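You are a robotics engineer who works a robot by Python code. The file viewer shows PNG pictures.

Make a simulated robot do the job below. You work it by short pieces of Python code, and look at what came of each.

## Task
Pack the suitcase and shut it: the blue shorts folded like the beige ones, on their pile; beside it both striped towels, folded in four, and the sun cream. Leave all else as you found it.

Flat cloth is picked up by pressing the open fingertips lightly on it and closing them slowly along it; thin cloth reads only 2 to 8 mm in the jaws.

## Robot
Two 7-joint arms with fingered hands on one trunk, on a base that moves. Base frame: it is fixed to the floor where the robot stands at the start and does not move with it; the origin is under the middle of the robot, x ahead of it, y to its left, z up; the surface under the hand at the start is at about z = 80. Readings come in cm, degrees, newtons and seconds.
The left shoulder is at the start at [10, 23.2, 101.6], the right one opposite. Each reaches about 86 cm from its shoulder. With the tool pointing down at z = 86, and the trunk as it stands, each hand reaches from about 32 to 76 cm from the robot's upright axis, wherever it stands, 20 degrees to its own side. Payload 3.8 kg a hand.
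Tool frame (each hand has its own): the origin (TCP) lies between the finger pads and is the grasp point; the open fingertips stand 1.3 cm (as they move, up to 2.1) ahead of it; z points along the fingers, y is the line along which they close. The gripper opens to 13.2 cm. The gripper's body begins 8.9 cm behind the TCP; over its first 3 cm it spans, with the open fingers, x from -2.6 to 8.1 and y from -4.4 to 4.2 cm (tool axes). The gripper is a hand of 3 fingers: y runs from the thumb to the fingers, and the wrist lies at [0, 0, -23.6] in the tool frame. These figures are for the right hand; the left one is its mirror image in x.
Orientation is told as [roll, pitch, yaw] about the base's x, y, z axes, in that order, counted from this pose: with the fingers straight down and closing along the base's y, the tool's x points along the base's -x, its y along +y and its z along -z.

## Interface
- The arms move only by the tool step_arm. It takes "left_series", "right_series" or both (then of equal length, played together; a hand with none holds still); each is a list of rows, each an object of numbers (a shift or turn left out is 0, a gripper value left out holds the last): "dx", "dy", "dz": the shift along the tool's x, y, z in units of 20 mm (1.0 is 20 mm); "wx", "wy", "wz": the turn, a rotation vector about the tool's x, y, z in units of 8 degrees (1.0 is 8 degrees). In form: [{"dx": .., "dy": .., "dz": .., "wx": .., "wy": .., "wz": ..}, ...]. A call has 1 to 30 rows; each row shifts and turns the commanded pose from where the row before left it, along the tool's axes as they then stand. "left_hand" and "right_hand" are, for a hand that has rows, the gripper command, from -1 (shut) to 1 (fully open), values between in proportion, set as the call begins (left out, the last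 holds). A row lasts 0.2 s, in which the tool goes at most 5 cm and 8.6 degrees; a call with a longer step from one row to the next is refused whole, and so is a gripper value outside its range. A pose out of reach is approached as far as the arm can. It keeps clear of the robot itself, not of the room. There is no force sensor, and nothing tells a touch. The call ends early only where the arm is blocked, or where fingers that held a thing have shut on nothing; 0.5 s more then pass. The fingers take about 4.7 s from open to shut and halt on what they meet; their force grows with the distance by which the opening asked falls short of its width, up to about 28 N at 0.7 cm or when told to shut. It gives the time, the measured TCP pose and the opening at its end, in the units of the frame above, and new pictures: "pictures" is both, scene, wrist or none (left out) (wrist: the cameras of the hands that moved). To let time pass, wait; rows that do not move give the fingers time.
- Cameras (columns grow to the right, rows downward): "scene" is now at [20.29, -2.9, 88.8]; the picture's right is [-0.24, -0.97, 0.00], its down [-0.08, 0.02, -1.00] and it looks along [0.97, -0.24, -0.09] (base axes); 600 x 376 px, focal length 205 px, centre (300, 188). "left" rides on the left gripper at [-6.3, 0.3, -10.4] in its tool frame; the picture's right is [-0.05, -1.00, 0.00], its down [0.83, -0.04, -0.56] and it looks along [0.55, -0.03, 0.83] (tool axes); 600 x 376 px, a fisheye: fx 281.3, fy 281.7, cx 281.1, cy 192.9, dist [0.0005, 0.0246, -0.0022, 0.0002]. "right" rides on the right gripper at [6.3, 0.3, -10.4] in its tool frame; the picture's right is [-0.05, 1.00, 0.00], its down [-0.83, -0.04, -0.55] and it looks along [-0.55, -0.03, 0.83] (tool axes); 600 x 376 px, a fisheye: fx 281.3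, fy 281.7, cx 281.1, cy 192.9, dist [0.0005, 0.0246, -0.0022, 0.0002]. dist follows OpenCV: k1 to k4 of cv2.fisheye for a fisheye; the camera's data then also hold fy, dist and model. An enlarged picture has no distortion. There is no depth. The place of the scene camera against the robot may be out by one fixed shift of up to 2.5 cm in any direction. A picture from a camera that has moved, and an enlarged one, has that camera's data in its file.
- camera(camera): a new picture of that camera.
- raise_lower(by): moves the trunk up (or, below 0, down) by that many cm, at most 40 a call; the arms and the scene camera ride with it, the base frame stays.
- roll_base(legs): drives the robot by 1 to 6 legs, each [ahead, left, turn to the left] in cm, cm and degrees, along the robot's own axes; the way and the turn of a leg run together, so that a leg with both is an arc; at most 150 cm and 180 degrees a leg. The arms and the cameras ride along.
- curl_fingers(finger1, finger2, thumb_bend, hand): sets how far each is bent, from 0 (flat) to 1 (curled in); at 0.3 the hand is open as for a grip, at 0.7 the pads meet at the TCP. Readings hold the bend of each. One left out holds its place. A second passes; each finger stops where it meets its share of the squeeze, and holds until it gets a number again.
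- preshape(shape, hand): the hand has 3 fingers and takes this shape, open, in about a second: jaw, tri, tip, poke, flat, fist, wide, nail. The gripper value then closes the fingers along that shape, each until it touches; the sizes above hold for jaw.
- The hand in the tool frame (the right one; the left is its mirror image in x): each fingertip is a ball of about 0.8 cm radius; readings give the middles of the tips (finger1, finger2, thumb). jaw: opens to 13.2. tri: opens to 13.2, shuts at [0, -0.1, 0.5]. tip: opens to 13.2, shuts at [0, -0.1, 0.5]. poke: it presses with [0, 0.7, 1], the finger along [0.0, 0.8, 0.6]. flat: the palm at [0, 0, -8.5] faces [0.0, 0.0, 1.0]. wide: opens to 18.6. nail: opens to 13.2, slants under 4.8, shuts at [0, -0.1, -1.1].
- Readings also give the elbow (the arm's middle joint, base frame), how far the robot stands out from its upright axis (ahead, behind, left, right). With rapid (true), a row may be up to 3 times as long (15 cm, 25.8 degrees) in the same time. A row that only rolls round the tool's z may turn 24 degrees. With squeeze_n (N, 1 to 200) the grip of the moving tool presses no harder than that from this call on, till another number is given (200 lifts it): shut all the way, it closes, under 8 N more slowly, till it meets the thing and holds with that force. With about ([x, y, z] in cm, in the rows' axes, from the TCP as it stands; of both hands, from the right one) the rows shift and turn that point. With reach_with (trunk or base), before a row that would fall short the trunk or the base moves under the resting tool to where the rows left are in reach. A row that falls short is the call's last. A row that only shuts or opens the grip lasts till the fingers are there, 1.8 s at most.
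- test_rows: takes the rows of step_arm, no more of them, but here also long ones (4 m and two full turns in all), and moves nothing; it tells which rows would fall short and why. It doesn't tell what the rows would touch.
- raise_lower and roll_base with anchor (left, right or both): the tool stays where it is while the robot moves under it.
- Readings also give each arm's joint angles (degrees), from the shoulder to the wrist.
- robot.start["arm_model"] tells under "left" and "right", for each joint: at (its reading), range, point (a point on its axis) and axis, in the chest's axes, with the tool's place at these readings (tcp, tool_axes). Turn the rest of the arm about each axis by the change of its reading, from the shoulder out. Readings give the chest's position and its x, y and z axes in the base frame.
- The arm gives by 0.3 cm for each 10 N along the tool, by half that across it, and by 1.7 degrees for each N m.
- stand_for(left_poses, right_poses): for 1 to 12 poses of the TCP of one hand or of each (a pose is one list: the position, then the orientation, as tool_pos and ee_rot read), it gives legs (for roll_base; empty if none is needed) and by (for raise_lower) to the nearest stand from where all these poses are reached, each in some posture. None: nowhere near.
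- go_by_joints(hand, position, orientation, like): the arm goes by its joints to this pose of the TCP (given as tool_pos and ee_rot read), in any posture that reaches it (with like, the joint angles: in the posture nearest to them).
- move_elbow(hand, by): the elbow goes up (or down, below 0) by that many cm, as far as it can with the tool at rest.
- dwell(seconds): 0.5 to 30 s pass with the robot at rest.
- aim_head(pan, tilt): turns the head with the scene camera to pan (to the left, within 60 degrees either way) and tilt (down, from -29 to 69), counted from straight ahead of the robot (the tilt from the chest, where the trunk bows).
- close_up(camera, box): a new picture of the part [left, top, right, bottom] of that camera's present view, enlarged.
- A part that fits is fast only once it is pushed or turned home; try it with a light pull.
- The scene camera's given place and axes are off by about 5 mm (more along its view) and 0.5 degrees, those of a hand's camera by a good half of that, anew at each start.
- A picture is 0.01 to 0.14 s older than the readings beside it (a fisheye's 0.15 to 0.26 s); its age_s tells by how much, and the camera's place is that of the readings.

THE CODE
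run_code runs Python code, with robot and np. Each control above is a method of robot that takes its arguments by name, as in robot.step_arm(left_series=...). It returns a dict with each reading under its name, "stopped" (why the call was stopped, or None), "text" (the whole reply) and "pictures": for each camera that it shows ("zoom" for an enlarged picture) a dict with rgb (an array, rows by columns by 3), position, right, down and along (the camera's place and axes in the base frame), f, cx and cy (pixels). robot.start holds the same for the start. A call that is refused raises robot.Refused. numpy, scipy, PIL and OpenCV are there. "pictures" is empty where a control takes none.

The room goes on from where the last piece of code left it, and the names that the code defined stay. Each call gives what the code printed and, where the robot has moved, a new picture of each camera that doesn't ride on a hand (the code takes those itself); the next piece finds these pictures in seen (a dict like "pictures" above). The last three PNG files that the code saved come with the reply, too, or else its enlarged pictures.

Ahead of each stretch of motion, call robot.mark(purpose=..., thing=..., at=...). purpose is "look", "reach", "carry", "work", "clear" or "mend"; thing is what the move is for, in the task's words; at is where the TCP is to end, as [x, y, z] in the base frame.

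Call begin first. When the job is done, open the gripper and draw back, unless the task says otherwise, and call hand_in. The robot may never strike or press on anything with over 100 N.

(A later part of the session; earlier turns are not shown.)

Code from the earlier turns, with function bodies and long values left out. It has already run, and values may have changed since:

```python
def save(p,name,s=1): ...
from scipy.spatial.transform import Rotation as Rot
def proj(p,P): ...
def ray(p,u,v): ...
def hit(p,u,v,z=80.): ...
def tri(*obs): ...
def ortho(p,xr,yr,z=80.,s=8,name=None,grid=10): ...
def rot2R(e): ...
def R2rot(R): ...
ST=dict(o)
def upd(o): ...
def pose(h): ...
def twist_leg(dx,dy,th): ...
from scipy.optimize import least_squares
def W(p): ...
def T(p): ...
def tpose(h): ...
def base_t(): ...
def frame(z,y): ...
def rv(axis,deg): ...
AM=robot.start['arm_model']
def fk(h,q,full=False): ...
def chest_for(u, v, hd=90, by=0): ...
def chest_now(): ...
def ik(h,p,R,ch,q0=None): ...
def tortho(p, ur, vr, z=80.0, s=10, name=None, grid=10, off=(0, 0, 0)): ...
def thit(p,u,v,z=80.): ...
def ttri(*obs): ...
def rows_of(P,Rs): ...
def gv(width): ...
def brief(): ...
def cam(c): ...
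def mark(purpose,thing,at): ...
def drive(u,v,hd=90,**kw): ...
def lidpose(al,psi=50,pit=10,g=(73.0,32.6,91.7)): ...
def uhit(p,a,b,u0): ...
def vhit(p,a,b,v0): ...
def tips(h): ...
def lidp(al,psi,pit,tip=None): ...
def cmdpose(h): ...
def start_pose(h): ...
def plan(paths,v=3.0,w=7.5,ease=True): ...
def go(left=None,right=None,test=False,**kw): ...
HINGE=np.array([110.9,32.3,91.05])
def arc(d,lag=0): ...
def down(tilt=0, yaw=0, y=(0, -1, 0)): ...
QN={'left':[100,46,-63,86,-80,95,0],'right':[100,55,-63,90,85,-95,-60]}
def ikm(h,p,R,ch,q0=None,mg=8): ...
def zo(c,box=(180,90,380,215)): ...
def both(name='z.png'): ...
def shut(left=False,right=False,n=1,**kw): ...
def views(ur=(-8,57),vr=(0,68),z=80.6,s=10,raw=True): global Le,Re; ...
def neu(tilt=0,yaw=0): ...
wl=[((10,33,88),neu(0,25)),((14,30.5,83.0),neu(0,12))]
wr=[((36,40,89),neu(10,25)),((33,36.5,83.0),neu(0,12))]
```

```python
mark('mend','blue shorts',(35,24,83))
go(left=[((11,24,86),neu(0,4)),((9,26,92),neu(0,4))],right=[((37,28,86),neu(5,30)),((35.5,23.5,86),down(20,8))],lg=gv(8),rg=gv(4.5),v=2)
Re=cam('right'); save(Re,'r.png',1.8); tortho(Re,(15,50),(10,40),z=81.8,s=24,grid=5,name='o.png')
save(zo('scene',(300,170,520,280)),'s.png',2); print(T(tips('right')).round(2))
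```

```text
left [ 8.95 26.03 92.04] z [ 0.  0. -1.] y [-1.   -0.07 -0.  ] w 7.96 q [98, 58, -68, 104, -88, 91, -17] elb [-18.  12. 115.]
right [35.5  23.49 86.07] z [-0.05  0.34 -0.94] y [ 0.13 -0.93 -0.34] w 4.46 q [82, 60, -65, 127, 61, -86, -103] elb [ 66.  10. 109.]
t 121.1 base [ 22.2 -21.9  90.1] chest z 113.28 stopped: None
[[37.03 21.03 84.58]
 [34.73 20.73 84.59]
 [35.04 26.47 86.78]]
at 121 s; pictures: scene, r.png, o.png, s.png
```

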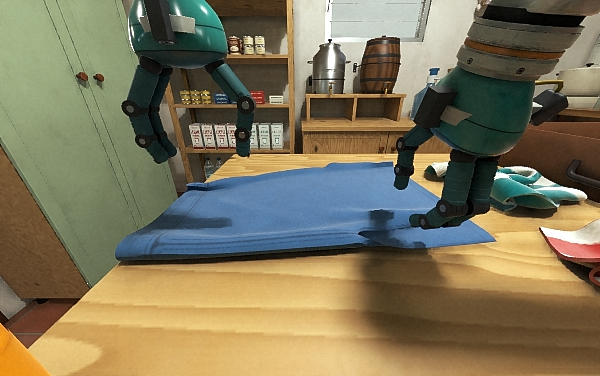

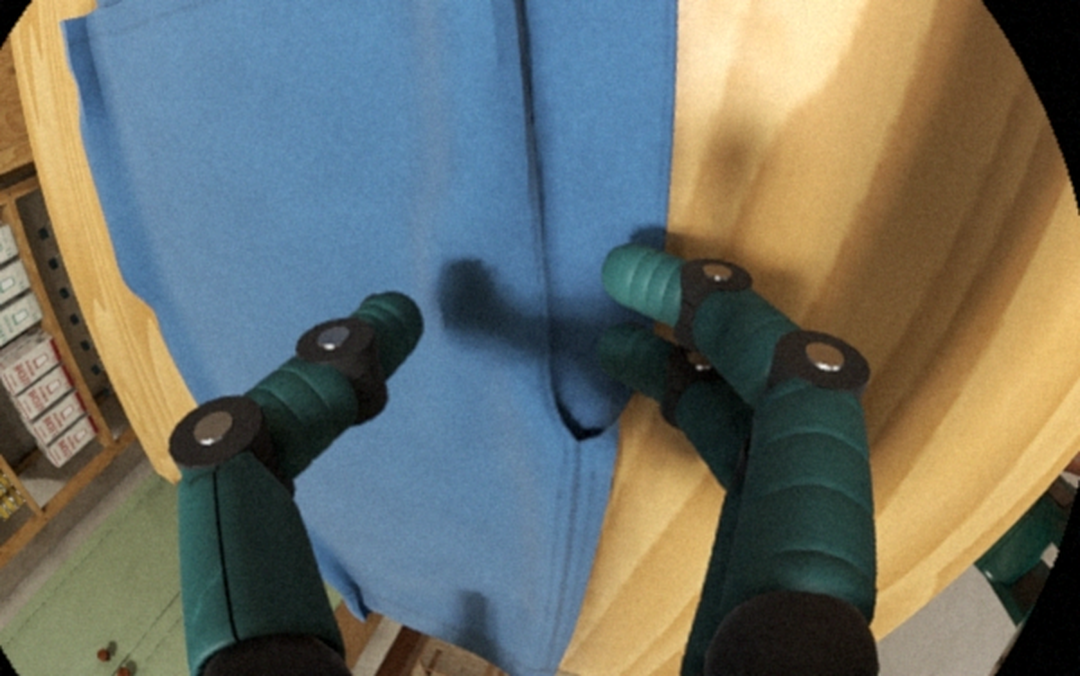

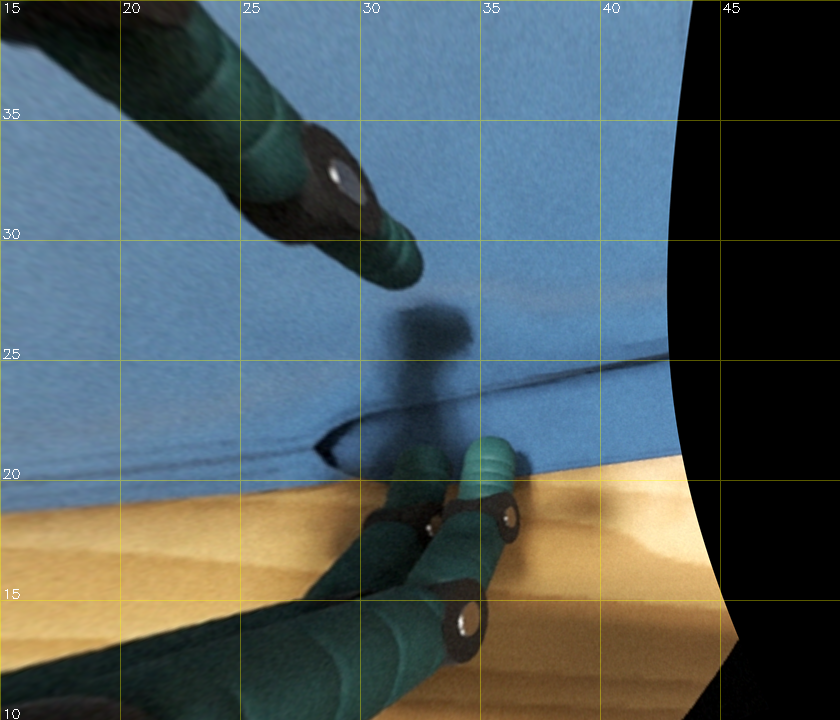

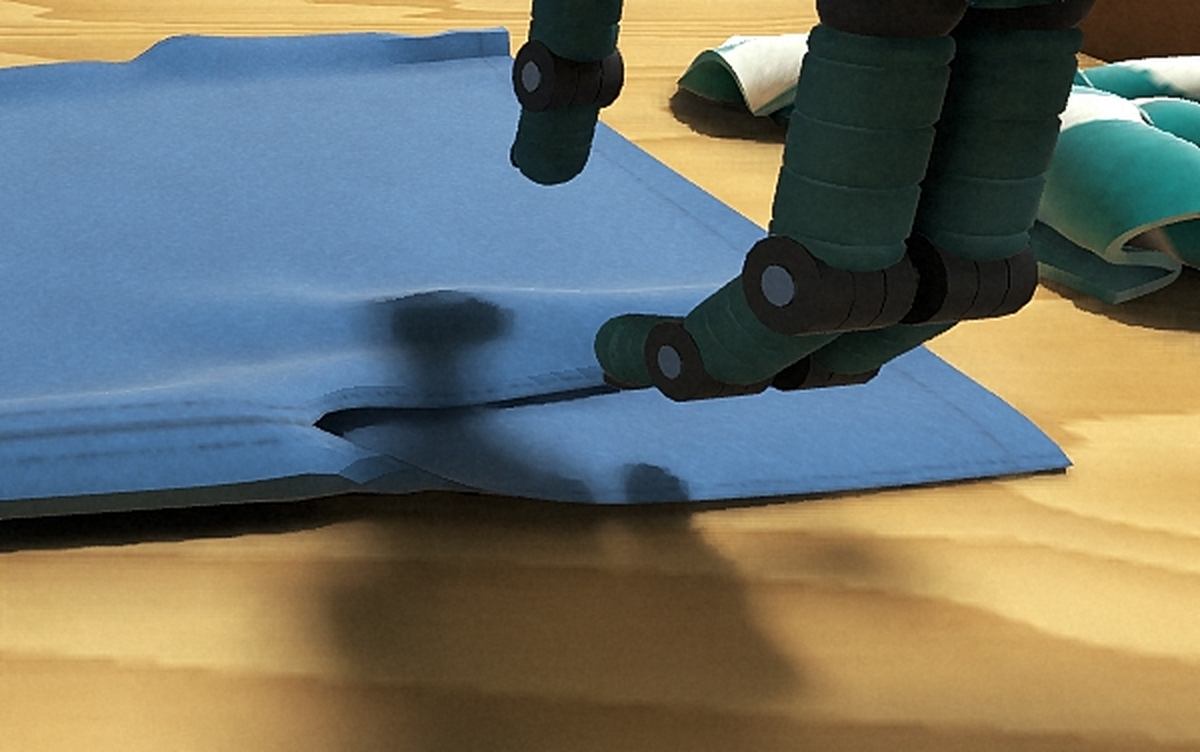

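```python
Rr=down(10,8)
go(right=[((36,24.2,83.2),Rr),((36,24.8,82.45),Rr),((35.6,27.8,82.45),Rr)],v=1.0,quiet=True)
save(zo('right'),'r.png',1.2)
go(right=[((35.8,26.5,82.4),Rr)],rg=-1,v=0.25,quiet=True); shut(right=True); brief()
save(zo('right'),'r2.png',1.2); save(zo('scene',(300,170,520,280)),'s.png',2)
```

```text
left [ 8.97 26.01 92.02] z [ 0.  0. -1.] y [-1.   -0.07 -0.  ] w 7.96 q [98, 58, -68, 104, -88, 91, -17] elb [-18.  12. 115.]
right [35.78 26.49 82.42] z [-0.03  0.17 -0.98] y [ 0.14 -0.97 -0.18] w 0.0 q [82, 55, -66, 111, 69, -84, -115] elb [ 64.  11. 107.]
t 125.7 base [ 22.2 -21.9  90.1] chest z 113.28 stopped: None
at 126 s; pictures: scene, r.png, r2.png, s.png
```

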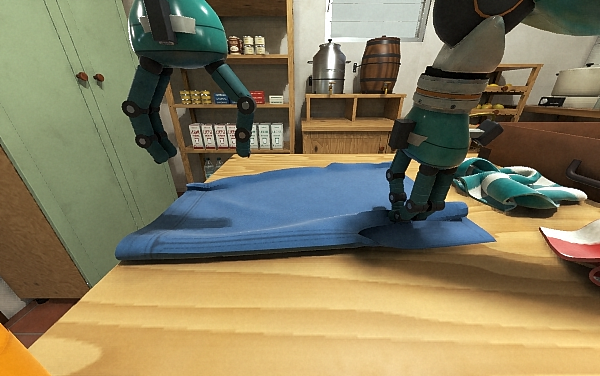

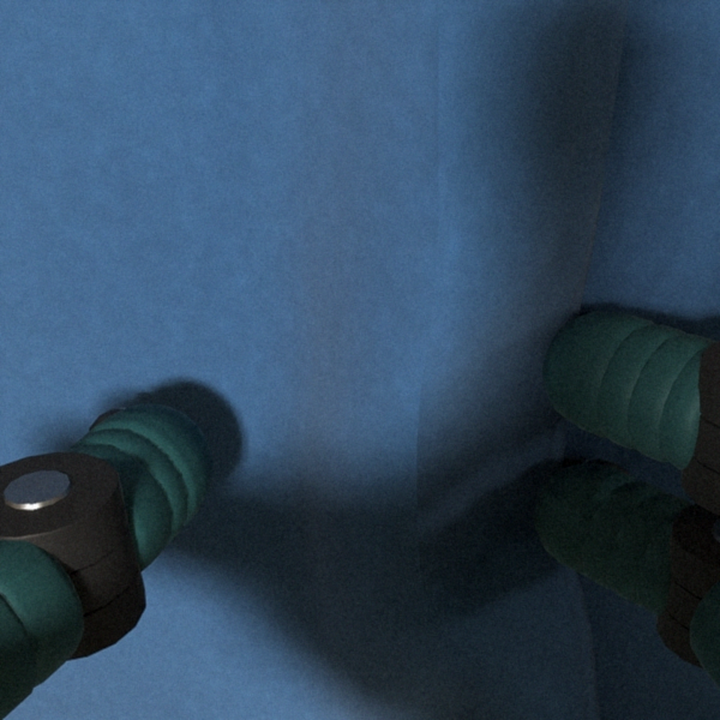

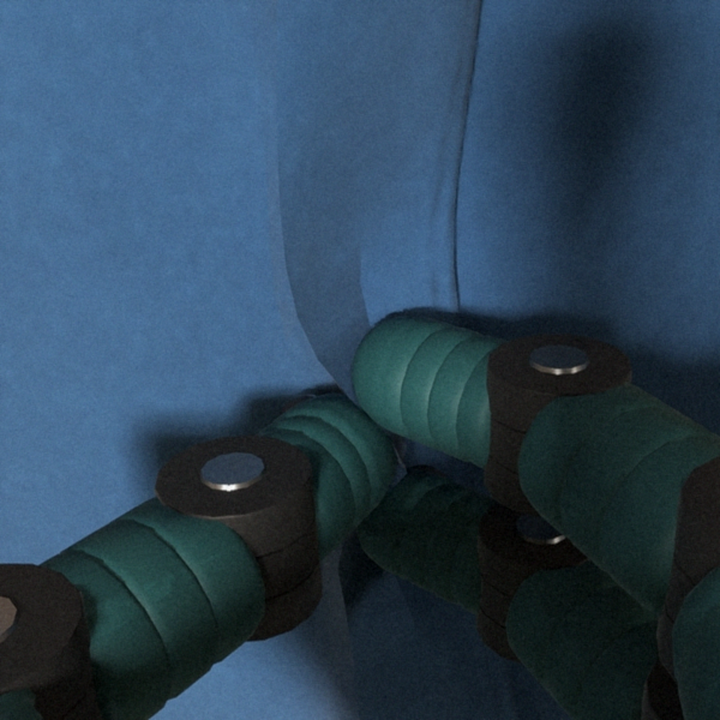

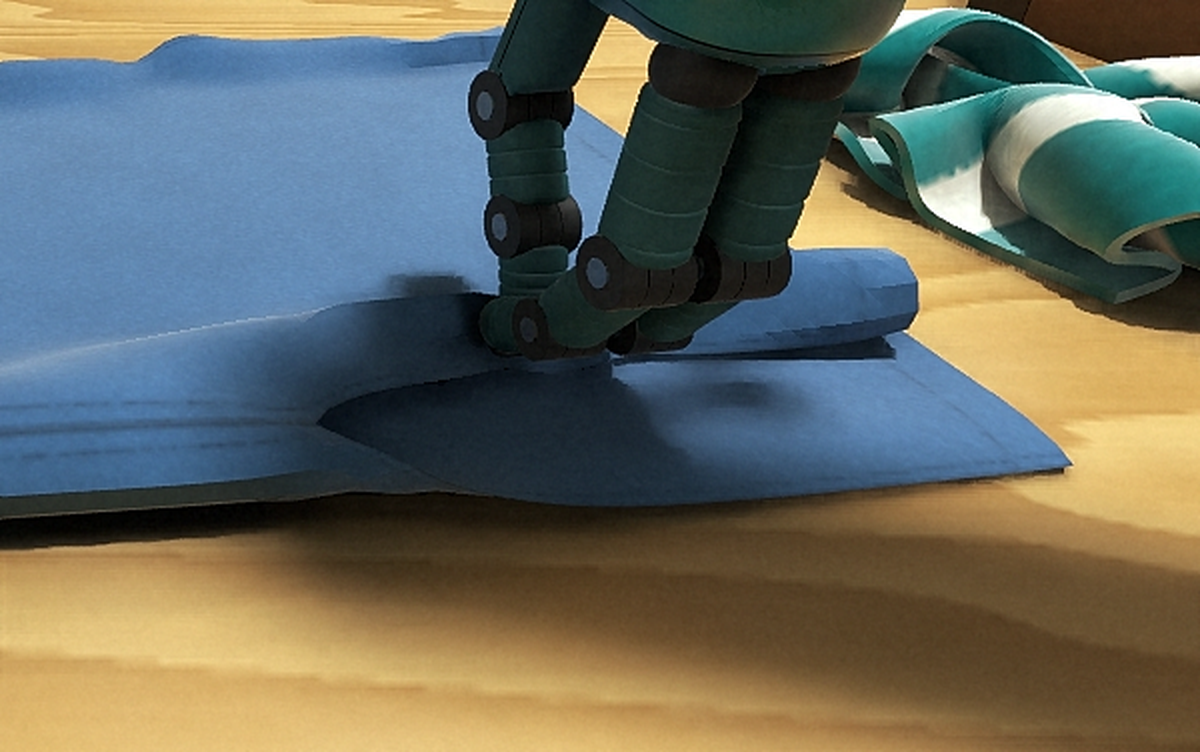

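```python
Rr=down(-3,8)
go(right=[((35.8,26.5,84.2),down(6,8)),((35.8,26.3,84.4),down(0,8))],rg=gv(4.5),v=0.3,w=1.3,quiet=True)
go(right=[((35.8,26.4,83.5),Rr),((35.8,26.5,81.5),Rr)],v=0.8); print(T(tips('right')).round(2))
save(zo('right'),'r.png',1.2); save(zo('scene',(300,170,520,280)),'s.png',2)
```

```text
left [ 8.99 25.96 92.06] z [ 0.  0. -1.] y [-1.   -0.07 -0.  ] w 7.96 q [98, 58, -68, 104, -88, 91, -17] elb [-18.  12. 115.]
right [35.78 26.58 81.94] z [ 0.   -0.05 -1.  ] y [ 0.14 -0.99  0.05] w 4.52 q [85, 50, -67, 98, 81, -89, -124] elb [ 61.  12. 108.]
t 129.8 base [ 22.2 -21.9  90.1] chest z 113.37 stopped: None
[[37.39 23.7  81.55]
 [35.   23.34 81.53]
 [35.35 29.46 81.5 ]]
at 130 s; pictures: scene, r.png, s.png
```

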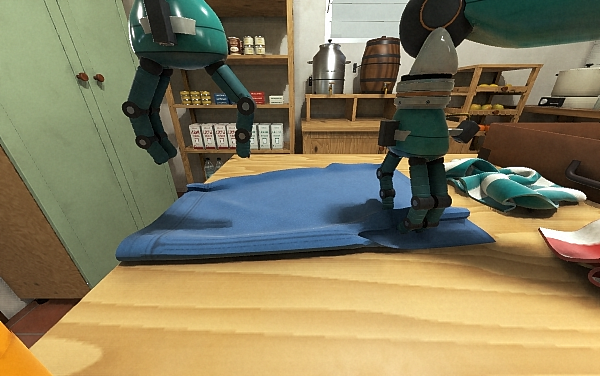

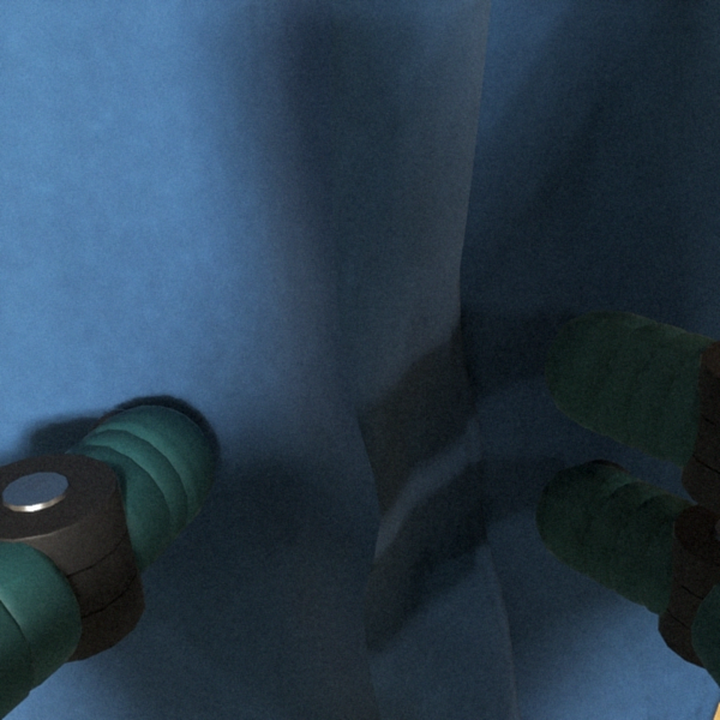

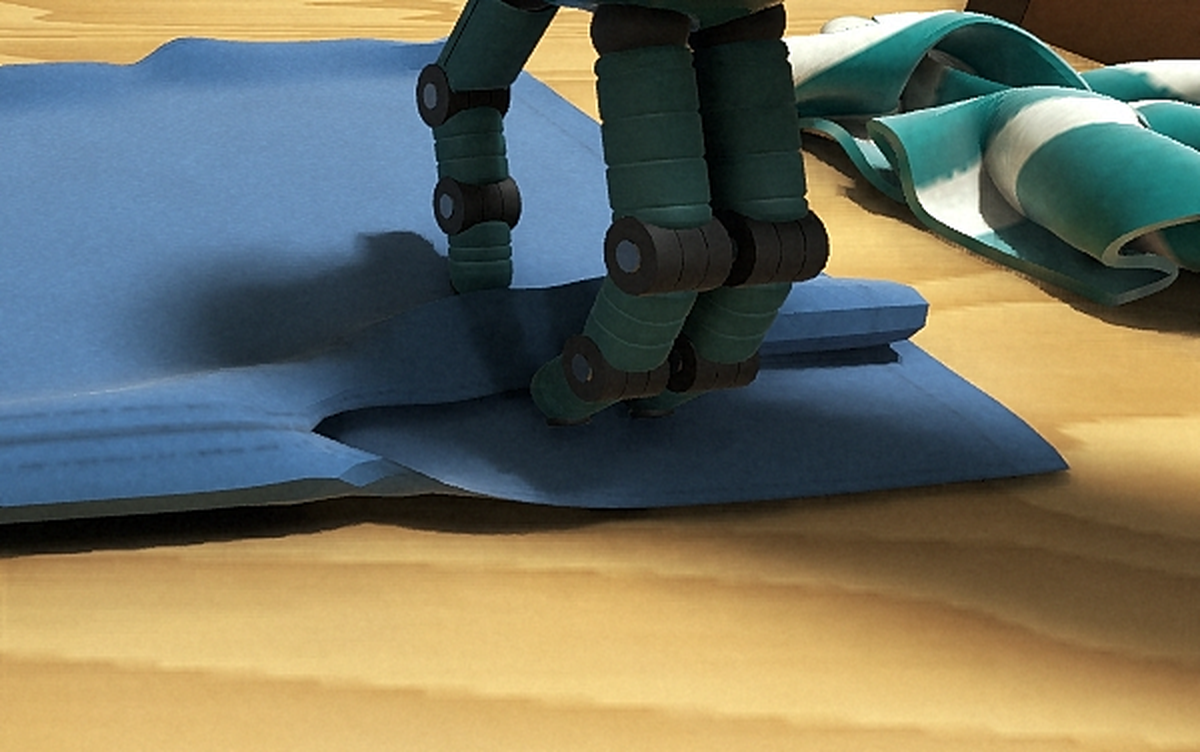

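```python
shut(right=True); brief()
save(zo('right'),'r.png',1.2); save(zo('scene',(300,170,520,280)),'s.png',2)
```

```text
left [ 8.98 26.   92.06] z [ 0.  0. -1.] y [-1.   -0.07 -0.  ] w 7.96 q [98, 58, -68, 104, -88, 91, -17] elb [-18.  12. 115.]
right [35.74 26.54 81.72] z [ 0.   -0.05 -1.  ] y [ 0.14 -0.99  0.05] w 0.85 q [85, 50, -67, 98, 81, -88, -124] elb [ 61.  12. 107.]
t 132.5 base [ 22.2 -21.9  90.1] chest z 113.32 stopped: None
at 133 s; pictures: scene, r.png, s.png
```

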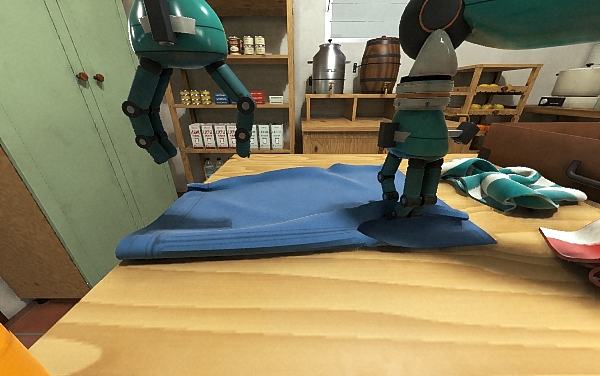

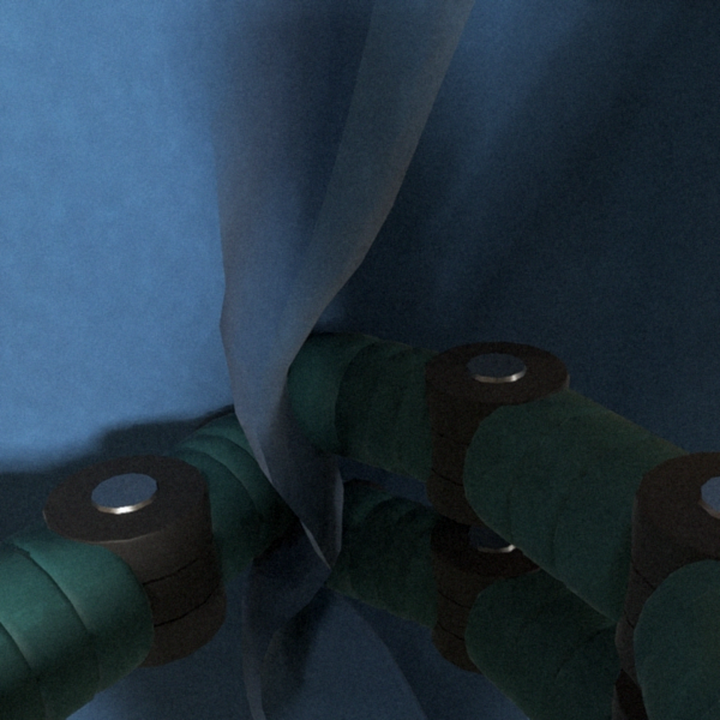

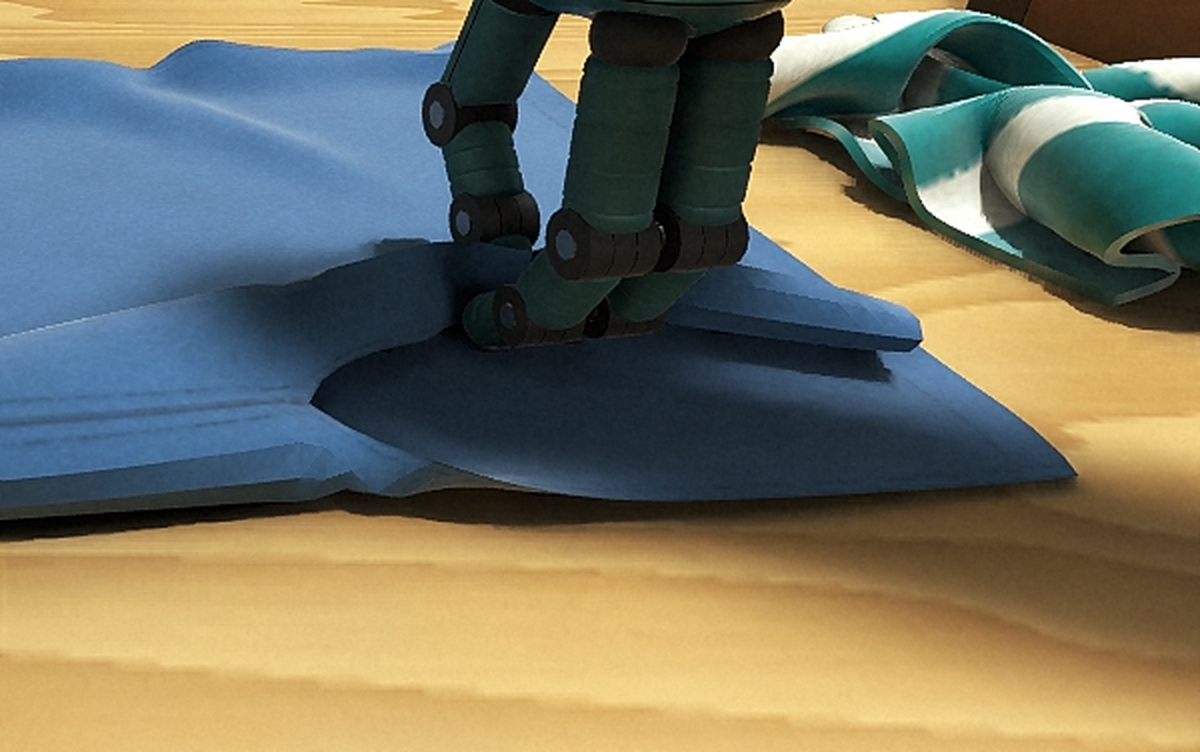

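```python
go(right=[((35.8,26.2,83),Rr),((36.2,22.6,83.2),Rr)],v=0.9)
Re=cam('right'); save(Re,'r.png',1.8); tortho(Re,(-5,50),(10,60),z=81,s=16,grid=5,name='o.png')
save(zo('scene',(100,130,520,280)),'s.png',2)
```

```text
left [ 8.99 26.01 92.03] z [ 0.  0. -1.] y [-1.   -0.07 -0.  ] w 7.96 q [98, 58, -68, 104, -88, 91, -17] elb [-18.  12. 115.]
right [36.16 22.53 83.27] z [ 0.01 -0.05 -1.  ] y [ 0.14 -0.99  0.05] w 0.68 q [84, 54, -66, 108, 82, -90, -117] elb [ 63.  11. 108.]
t 134.3 base [ 22.2 -21.9  90.1] chest z 113.32 stopped: None
at 135 s; pictures: scene, r.png, o.png, s.png
```

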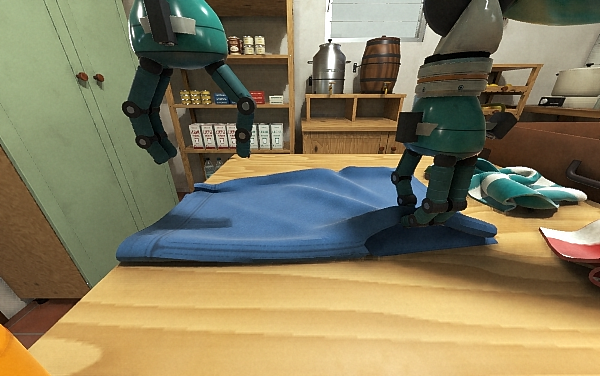

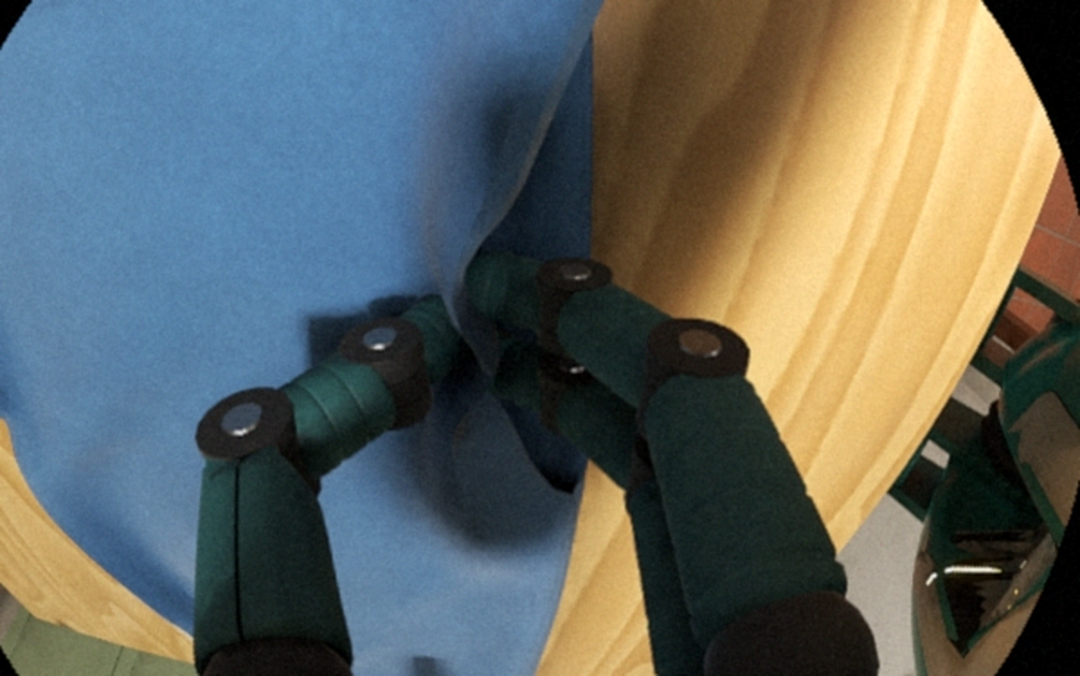

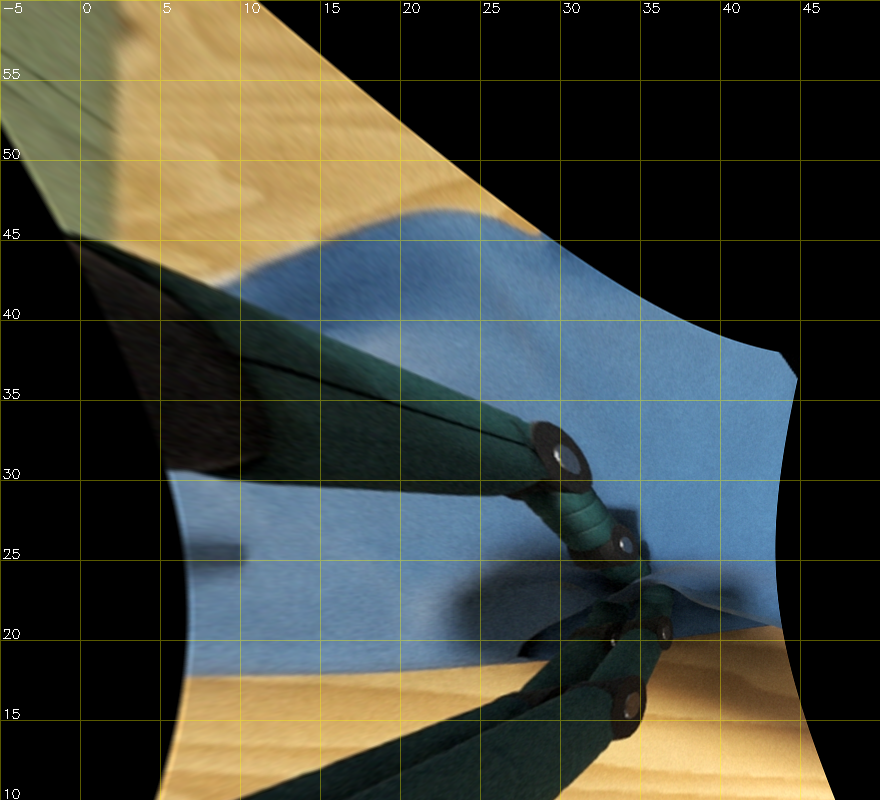

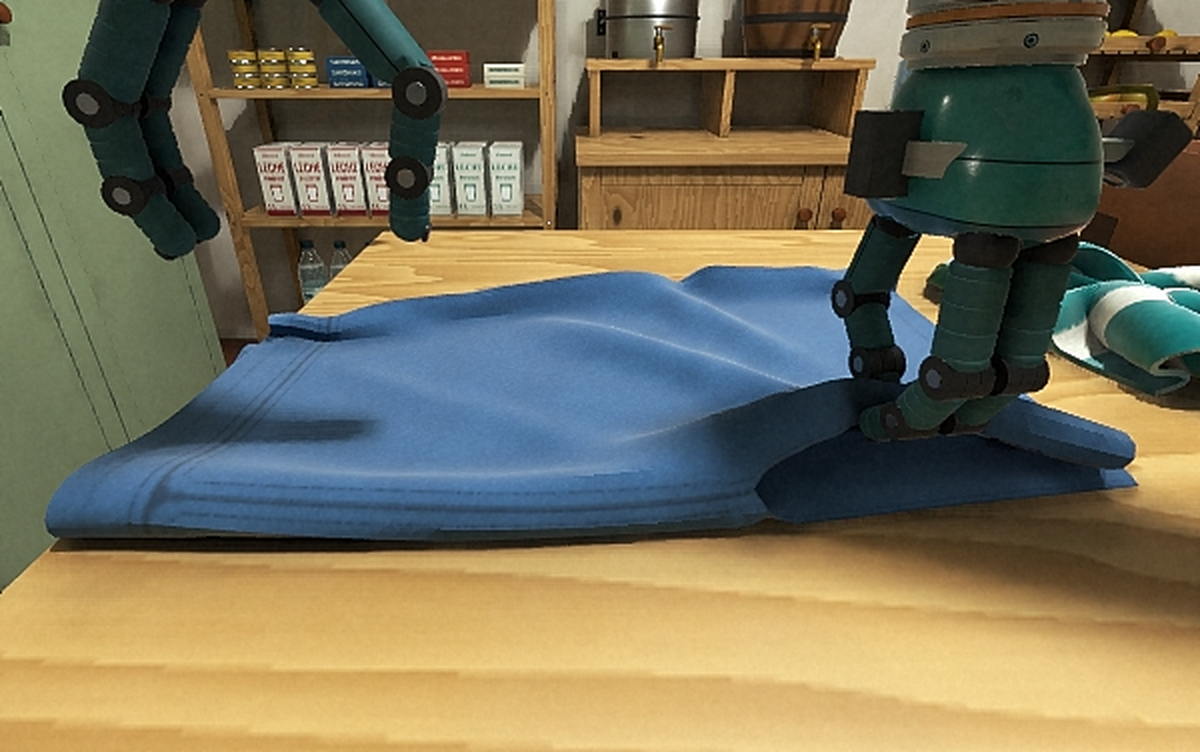

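```python
go(right=[((36.2,22.6,84.0),down(18,8))],v=0.9,quiet=True)
go(right=[((36.2,22.4,84.4),down(18,8)),((36.4,21,85),down(18,8)),((36,21,89),down(12,4))],rg=gv(6),v=[0.15,0.5,1.5],quiet=True)
mark('reach','blue shorts',(25,43,82))
go(left=[((13,28,99),neu(10,10))],right=[((36,32,99),down(5,-25))],lg=gv(9),rg=gv(9),v=2.5)
views(); save(zo('scene',(100,130,520,280)),'s.png',2)
```

```text
left [13.03 27.99 98.98] z [-0.03  0.16 -0.99] y [-0.98 -0.17  0.  ] w 8.95 q [107, 53, -67, 104, -91, 95, -5] elb [-14.  14. 119.]
right [36.   31.96 99.08] z [ 0.04  0.08 -1.  ] y [-0.42 -0.9  -0.09] w 8.77 q [101, 52, -59, 91, 87, -103, -94] elb [ 59.  14. 116.]
t 142.5 base [ 22.2 -21.9  90.1] chest z 113.25 stopped: None
at 142 s; pictures: scene, r.png, o.png, s.png
```

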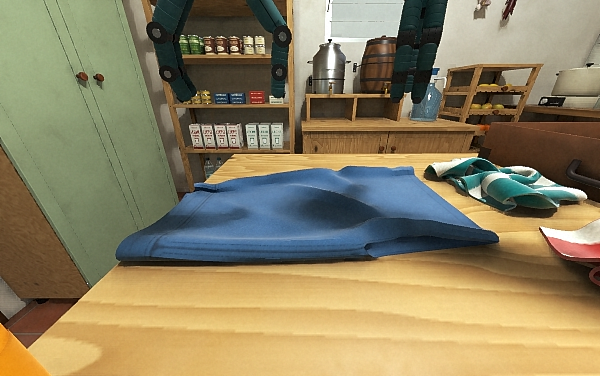

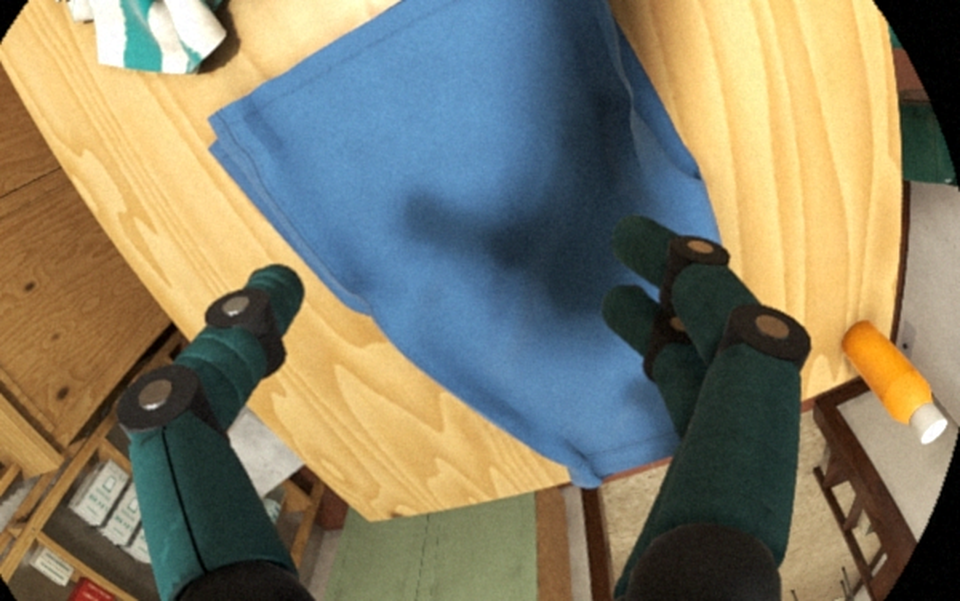

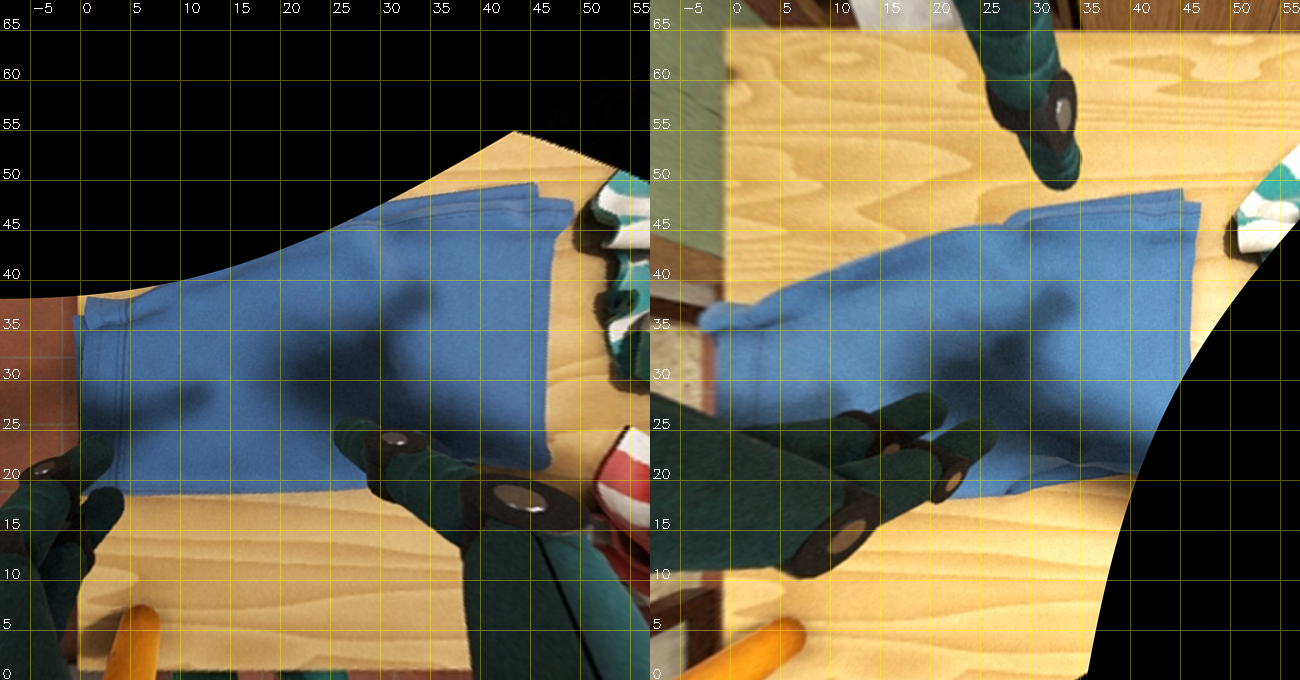

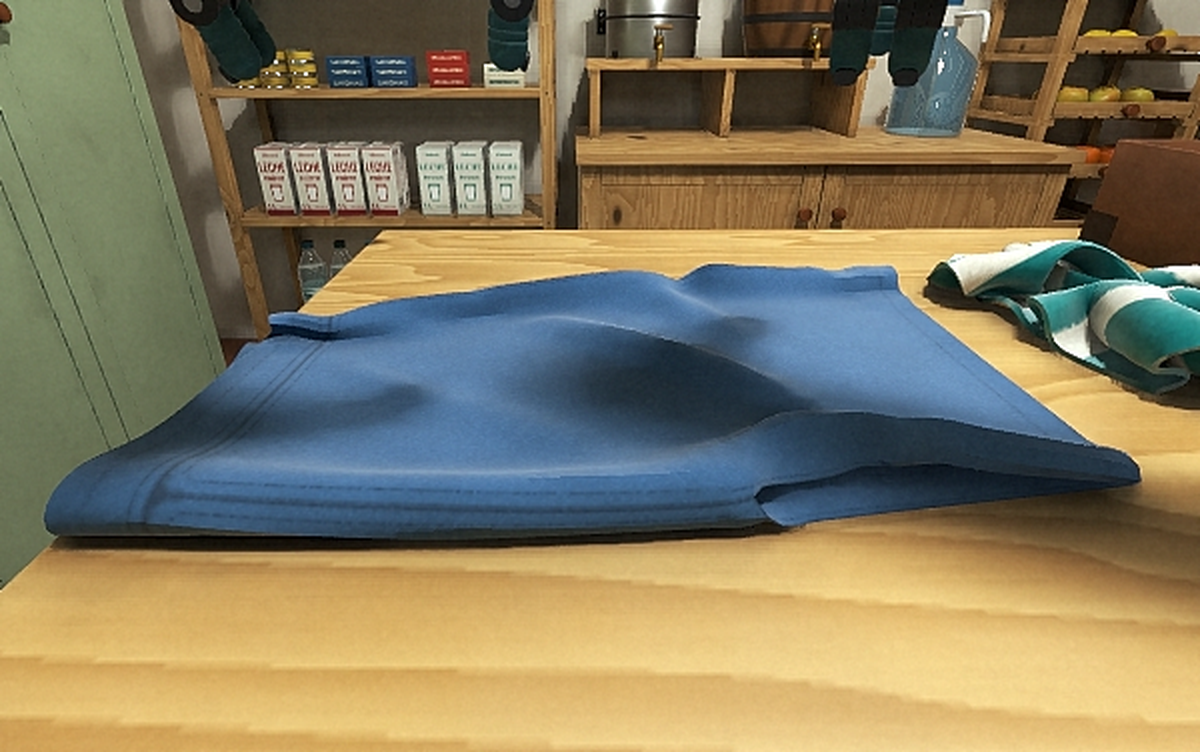

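```python
wl=[((22,22.5,92),neu(0,3)),((25.2,22.6,85),neu(0,3))]; wr=[((28,41,92),neu(8,10)),((24.4,41.6,85),neu(6,3))]
r=go(left=wl+[((25.2,22.6,81.5),neu(0,3))],right=wr+[((24.4,41.6,81.5),neu(6,3))],test=True)
def thumbnear(tilt=0,yaw=0): return down(tilt,yaw,(0,1,0))
QN['left']=[95,46,-65,86,-90,80,-60]; QN['right']=[95,55,-63,90,85,-80,0]
for (ur,vr,hd,by) in((80,-23,90,5),(75,-23,90,5),(72,-23,80,5),(80,-23,90,0)):
    ch=chest_for(ur,vr,hd,by); print(ur,vr,hd,by)
    for v,z,t in((35,117,45),(57,108,70),(45,96,60),(33.5,86,50)):
        s=''
        for h,u in(('left',81.8),('right',100.8)):
            q,e=ikm(h,(u,v,z),thumbnear(t),ch); el=ch[0]+ch[1]@fk(h,q,True)[2][3]; s+=f' {h[0]} {q.round()} {e:.1f} elb {el.round()}'
        print('  ',v,z,s)
```

```text
13 rows; every row is in reach
left fingertips at the last pose, as now bent (base frame): [[58.5, -24.8, 81.0], [58.4, -27.2, 80.9], [69.2, -26.3, 81.0]]
right fingertips at the last pose, as now bent (base frame): [[59.2, -8.2, 80.8], [59.3, -5.8, 81.2], [69.9, -7.3, 81.1]]
80 -23 90 5
   35 117  l [ 115.   34.  -57.   90. -121.  100. -107.] 0.0 elb [ 54.  13. 123.] r [103.  71. -52. 108.  70. -89.  59.] 0.0 elb [125.   5. 122.]
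   57 108  l [ 106.   20.  -74.   50. -153.   55. -106.] 0.0 elb [ 60.  14. 116.] r [ 93.  52. -65.  74.  30. -47.  64.] 0.0 elb [118.  11. 114.]
   45 96  l [ 113.   29. -101.   84. -143.   64.  -76.] 0.0 elb [ 56.  14. 119.] r [ 77.  60. -61. 103.  25. -62.  74.] 0.0 elb [124.   6. 109.]
   33.5 86  l [ 105.   29. -101.  101. -144.   75.  -66.] 0.0 elb [ 55.  14. 115.] r [ 74.  67. -75. 120.  22. -67.  89.] 0.0 elb [127.   4. 109.]
75 -23 90 5
   35 117  l [ 118.   26.  -59.   81. -123.   99. -106.] 0.0 elb [ 54.  13. 124.] r [101.  78. -52. 108.  74. -84.  54.] 0.0 elb [123.   2. 123.]
   57 108  l [ 108.    8.  -68.   34. -156.   52. -111.] 0.0 elb [ 62.  13. 115.] r [ 91.  57. -65.  74.  34. -43.  61.] 0.0 elb [116.   9. 114.]
   45 96  l [ 108.   21.  -92.   75. -145.   69.  -83.] 0.0 elb [ 55.  14. 116.] r [ 71.  65. -55. 103.  27. -57.  68.] 0.0 elb [122.   4. 108.]
   33.5 86  l [ 102.   21.  -95.   93. -144.   79.  -71.] 0.0 elb [ 54.  14. 112.] r [ 72.  74. -75. 120.  23. -59.  88.] 0.0 elb [125.   1. 111.]
72 -23 80 5
   35 117  l [ 115.   33.  -58.   86. -124.  105. -102.] 0.0 elb [ 54.  17. 124.] r [104.  67. -54.  98.  73. -80.  46.] 0.0 elb [120.  -2. 122.]
   57 108  l [ 116.   24. -100.   51. -137.   55.  -90.] 0.0 elb [ 59.  16. 121.] r [ 96.  42. -65.  57.  42. -35.  47.] 0.0 elb [111.   7. 114.]
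   45 96  l [ 115.   29. -105.   82. -138.   69.  -70.] 0.0 elb [ 56.  17. 120.] r [ 84.  57. -69.  91.  32. -47.  67.] 0.0 elb [119.   1. 111.]
   33.5 86  l [  94.   28.  -87.   97. -149.   88.  -73.] 0.0 elb [ 53.  18. 109.] r [ 73.  64. -71. 110.  27. -54.  75.] 0.0 elb [122.  -4. 108.]
80 -23 90 0
   35 117  l [ 108.   34.  -67.   90. -121.   90. -103.] 0.0 elb [ 53.  11. 128.] r [ 94.  69. -60. 108.  66. -81.  62.] 0.0 elb [125.   3. 127.]
   57 108  l [  97.   12.  -75.   36. -155.   46. -105.] 0.0 elb [ 63.  11. 118.] r [ 83.  45. -65.  66.  25. -41.  66.] 0.0 elb [116.   9. 116.]
   45 96  l [  94.   23.  -93.   75. -152.   63.  -82.] 0.0 elb [ 57.  12. 118.] r [ 71.  55. -70.  94.  20. -55.  79.] 0.0 elb [123.   5. 113.]
   33.5 86  l [  89.   24.  -98.   91. -152.   73.  -71.] 0.0 elb [ 55.  12. 114.] r [ 67.  60. -81. 111.  17. -61.  92.] 0.0 elb [126.   3. 112.]
at 142 s; pictures: scene
```

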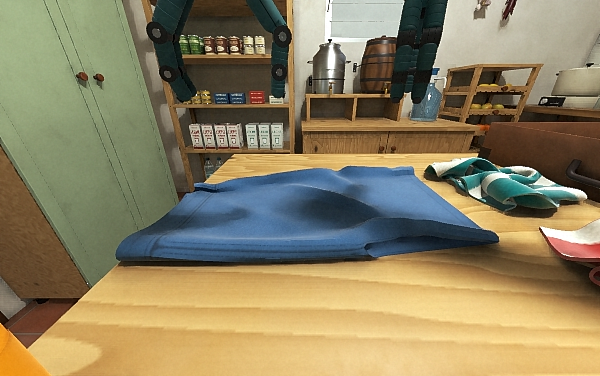

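```python
def box_dist(P,c,R,hs):
    d=np.abs((np.atleast_2d(P)-c)@R)-hs; return np.linalg.norm(np.maximum(d,0),axis=1)+np.minimum(d.max(1),0)
LIDA=104.
def env_dist(P,lida=None):
    Rl=rv([0,1,0],LIDA if lida is None else lida); c=HINGE+Rl@(np.array([92.6,32.8,92.45])-HINGE)
    out={'lid':box_dist(P,c,Rl,np.array([17.9,28.5,2.0]))}
    I=np.eye(3)
    out['wall']=np.min([box_dist(P,np.array(c),I,np.array(h)) for c,h in(((92.6,4.8,85.2),(17.9,.4,5.3)),((92.6,60.8,85.2),(17.9,.4,5.3)),((75.2,32.8,85.2),(.4,28.4,5.3)),((110.1,32.8,85.2),(.4,28.4,5.3)))],0)
    out['table']=box_dist(P,np.array([55,32.7,74]),I,np.array([55.6,33.3,6]))
    return out
def clear_of(h,q,ch,lida=None):
    a,B,pts=fk(h,q,True); f=lambda x:ch[0]+ch[1]@x
    sh,el,wr_,tcp=f(pts[1]),f(pts[3]),f(pts[5]),f(a); B=ch[1]@B
    s=np.linspace(0,1,9)[:,None]; cx=6.8 if h=='right' else -6.8
    P=np.vstack([sh+(el-sh)*s,el+(wr_-el)*s,wr_+(tcp-B[:,2]*11-wr_)*s[::2],[tcp+B@np.array([cx,0,-11])]])
    rad=np.r_[np.full(9,6.),np.linspace(6,4.5,9),np.full(5,4.8),2.5]
    return {k:round(float((d-rad).min()),1) for k,d in env_dist(P,lida).items()},el.round()
def ike(h,p,R,ch,eldir,q0=None,mg=6):
    cp,cR=ch; pc=cR.T@(np.array(p)-cp); Rc=cR.T@R
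    rg=np.array(AM[h]['range'])+[mg,-mg]; rg[3,0]=15
    q0=np.clip(np.array(QN[h] if q0 is None else q0,float),rg[:,0]+.1,rg[:,1]-.1)
    sh=np.array(AM[h]['point'][1]); wr_=pc-Rc[:,2]*23.6; d=cR.T@np.array(eldir,float); et=(sh+wr_)/2+d/np.linalg.norm(d)*25
    def f(q):
        a,B,pts=fk(h,q,True); return np.r_[a-pc,Rot.from_matrix(B@Rc.T).as_rotvec()*30,(pts[3]-et)*0.03]
    s=least_squares(f,q0,bounds=(rg[:,0],rg[:,1]),max_nfev=40)
    return s.x,np.linalg.norm(s.fun[:6])
for (ur,vr,hd,by) in((76,-23.5,90,0),(76,-23.5,90,4)):
  for ed in((0.3,0,-1),(0.8,0,-1)):
    ch=chest_for(ur,vr,hd,by); print(ur,vr,hd,by,ed); q=None
    for v,z,t in((38,117,70),(56,108,70),(45,96,55),(33.5,86,40)):
        q,e=ike('right',(100.8,v,z),thumbnear(t),ch,ed,q); print('  ',v,z,q.round(),round(e,1),clear_of('right',q,ch))
```

```text
76 -23.5 90 0 (0.3, 0, -1)
   38 117 [ 51.  24.   3. 116.  11. -90.  17.] 0.0 ({'lid': -2.7, 'wall': 2.9, 'table': 13.3}, array([109.,   3.,  99.]))
   56 108 [ 62.  19.   2.  67.   7. -51.  11.] 0.0 ({'lid': 2.5, 'wall': 7.0, 'table': 17.4}, array([105.,   7., 103.]))
   45 96 [ 44.  17.   0.  90.   8. -71.  12.] 0.0 ({'lid': 0.3, 'wall': 0.2, 'table': 9.0}, array([106.,   0.,  95.]))
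   33.5 86 [ 29.  16.  -2. 104.  10. -85.  14.] 0.0 ({'lid': 1.2, 'wall': -0.2, 'table': 6.1}, array([107.,  -7.,  90.]))
76 -23.5 90 0 (0.8, 0, -1)
   38 117 [ 52.  41.  -9. 116.  20. -85.  34.] 0.0 ({'lid': -5.4, 'wall': 8.6, 'table': 18.4}, array([117.,   2., 104.]))
   56 108 [ 64.  31. -18.  67.  16. -49.  28.] 0.0 ({'lid': -1.9, 'wall': 9.7, 'table': 20.2}, array([110.,   7., 106.]))
   45 96 [ 47.  33. -18.  90.  18. -67.  31.] 0.0 ({'lid': -4.9, 'wall': 3.6, 'table': 13.1}, array([113.,   1.,  99.]))
   33.5 86 [ 33.  34. -19. 105.  21. -79.  33.] 0.0 ({'lid': -3.2, 'wall': 2.2, 'table': 9.6}, array([116.,  -6.,  95.]))
76 -23.5 90 4 (0.3, 0, -1)
   38 117 [ 62.  25.   7. 118.  12. -98.  15.] 0.0 ({'lid': -2.3, 'wall': 1.2, 'table': 11.5}, array([108.,   7.,  97.]))
   56 108 [ 69.  22.   3.  73.   8. -59.  11.] 0.0 ({'lid': 1.2, 'wall': 4.1, 'table': 13.9}, array([105.,   9., 100.]))
   45 96 [ 51.  19.   2.  97.   9. -79.  12.] 0.0 ({'lid': -1.7, 'wall': -3.8, 'table': 5.5}, array([107.,   2.,  92.]))
   33.5 86 [ 36.  17.   1. 112.  11. -93.  14.] 0.0 ({'lid': 0.1, 'wall': -2.9, 'table': 1.6}, array([107.,  -5.,  86.]))
76 -23.5 90 4 (0.8, 0, -1)
   38 117 [ 62.  45.  -7. 118.  24. -91.  35.] 0.0 ({'lid': -7.0, 'wall': 7.5, 'table': 17.2}, array([117.,   5., 102.]))
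   56 108 [ 70.  35. -16.  74.  18. -56.  28.] 0.0 ({'lid': -3.6, 'wall': 6.5, 'table': 17.0}, array([111.,   9., 103.]))
   45 96 [ 53.  36. -14.  97.  20. -74.  31.] 0.0 ({'lid': -6.4, 'wall': 0.5, 'table': 10.0}, array([114.,   3.,  96.]))
   33.5 86 [ 38.  36. -14. 112.  23. -87.  34.] 0.0 ({'lid': -4.4, 'wall': -0.6, 'table': 6.8}, array([116.,  -4.,  91.]))
at 142 s; pictures: none, as the robot has not moved
```

```python
def aimed(tilt,yaw): return rv([0,0,1],yaw)@thumbnear(tilt)
for seq in ([((68,-23.5,82),57,118,75),((68,-23.5,82),57,107,70),((68,-30,82),50,103,65),((68,-30,82),42,95,50),((68,-30,82),33.5,86,35)],
            [((65,-23.5,80),57,118,75),((65,-23.5,80),57,107,70),((65,-30,80),50,103,65),((65,-30,80),42,95,50),((65,-30,80),33.5,86,35)]):
    for st,v,z,t in seq:
        ch=chest_for(*st,5); s=''
        q,e=ike('left',(81.8,v,z),aimed(t,-15),ch,(-1,0,-0.3)); s+=f'L {q.round()} {e:.1f} {clear_of("left",q,ch)[0]["wall"]}'
        q,e=ike('right',(100.8,v,z),aimed(t,-8),ch,(1,0,-0.3)); s+=f' R {q.round()} {e:.1f} {clear_of("right",q,ch)}'
        print(st,v,z,s)
```

```text
(68, -23.5, 82) 57 118 L [ 108.   20.  -59.   45. -153.   48. -124.] 0.0 25.7 R [ 99.  45. -54.  56.  34. -44.  47.] 0.0 ({'lid': 3.8, 'wall': 19.6, 'table': 29.7}, array([107.,   7., 116.]))
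(68, -23.5, 82) 57 107 L [ 100.   18.  -59.   45. -158.   47. -121.] 0.0 15.8 R [ 90.  42. -55.  57.  30. -42.  51.] 0.0 ({'lid': 2.4, 'wall': 15.1, 'table': 25.5}, array([107.,   7., 112.]))
(68, -30, 82) 50 103 L [  98.   16.  -57.   43. -156.   48. -125.] 0.0 12.7 R [ 89.  41. -56.  55.  34. -43.  48.] 0.0 ({'lid': 3.3, 'wall': 14.5, 'table': 22.8}, array([106.,   0., 111.]))
(68, -30, 82) 42 95 L [  91.   19.  -56.   61. -149.   65. -124.] 0.0 7.4 R [ 81.  49. -53.  74.  42. -58.  47.] 0.0 ({'lid': 0.5, 'wall': 10.5, 'table': 17.3}, array([111.,  -3., 108.]))
(68, -30, 82) 33.5 86 L [  84.   17.  -56.   69. -144.   77. -123.] 0.0 1.6 R [ 72.  52. -52.  84.  49. -67.  48.] 0.0 ({'lid': -0.3, 'wall': 6.0, 'table': 10.2}, array([114.,  -6., 105.]))
(65, -23.5, 80) 57 118 L [ 110.   18.  -59.   39. -154.   48. -123.] 0.0 25.7 R [100.  43. -54.  50.  39. -40.  41.] 0.0 ({'lid': 6.7, 'wall': 19.9, 'table': 30.0}, array([104.,   6., 117.]))
(65, -23.5, 80) 57 107 L [ 102.   16.  -60.   40. -158.   46. -119.] 0.0 15.8 R [ 92.  41. -55.  51.  35. -37.  45.] 0.0 ({'lid': 5.3, 'wall': 15.4, 'table': 25.9}, array([104.,   6., 112.]))
(65, -30, 80) 50 103 L [  99.   13.  -56.   37. -157.   47. -124.] 0.0 12.7 R [ 90.  40. -56.  49.  39. -38.  41.] 0.0 ({'lid': 6.4, 'wall': 14.9, 'table': 22.8}, array([103.,  -1., 111.]))
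(65, -30, 80) 42 95 L [  92.   16.  -56.   57. -150.   65. -124.] 0.0 7.4 R [ 82.  48. -54.  69.  45. -54.  42.] 0.0 ({'lid': 2.9, 'wall': 10.5, 'table': 17.3}, array([108.,  -4., 108.]))
(65, -30, 80) 33.5 86 L [  85.   15.  -55.   65. -145.   77. -122.] 0.0 1.6 R [ 73.  52. -53.  80.  52. -64.  43.] 0.0 ({'lid': 1.7, 'wall': 6.0, 'table': 10.2}, array([111.,  -7., 105.]))
at 142 s; pictures: none, as the robot has not moved
```

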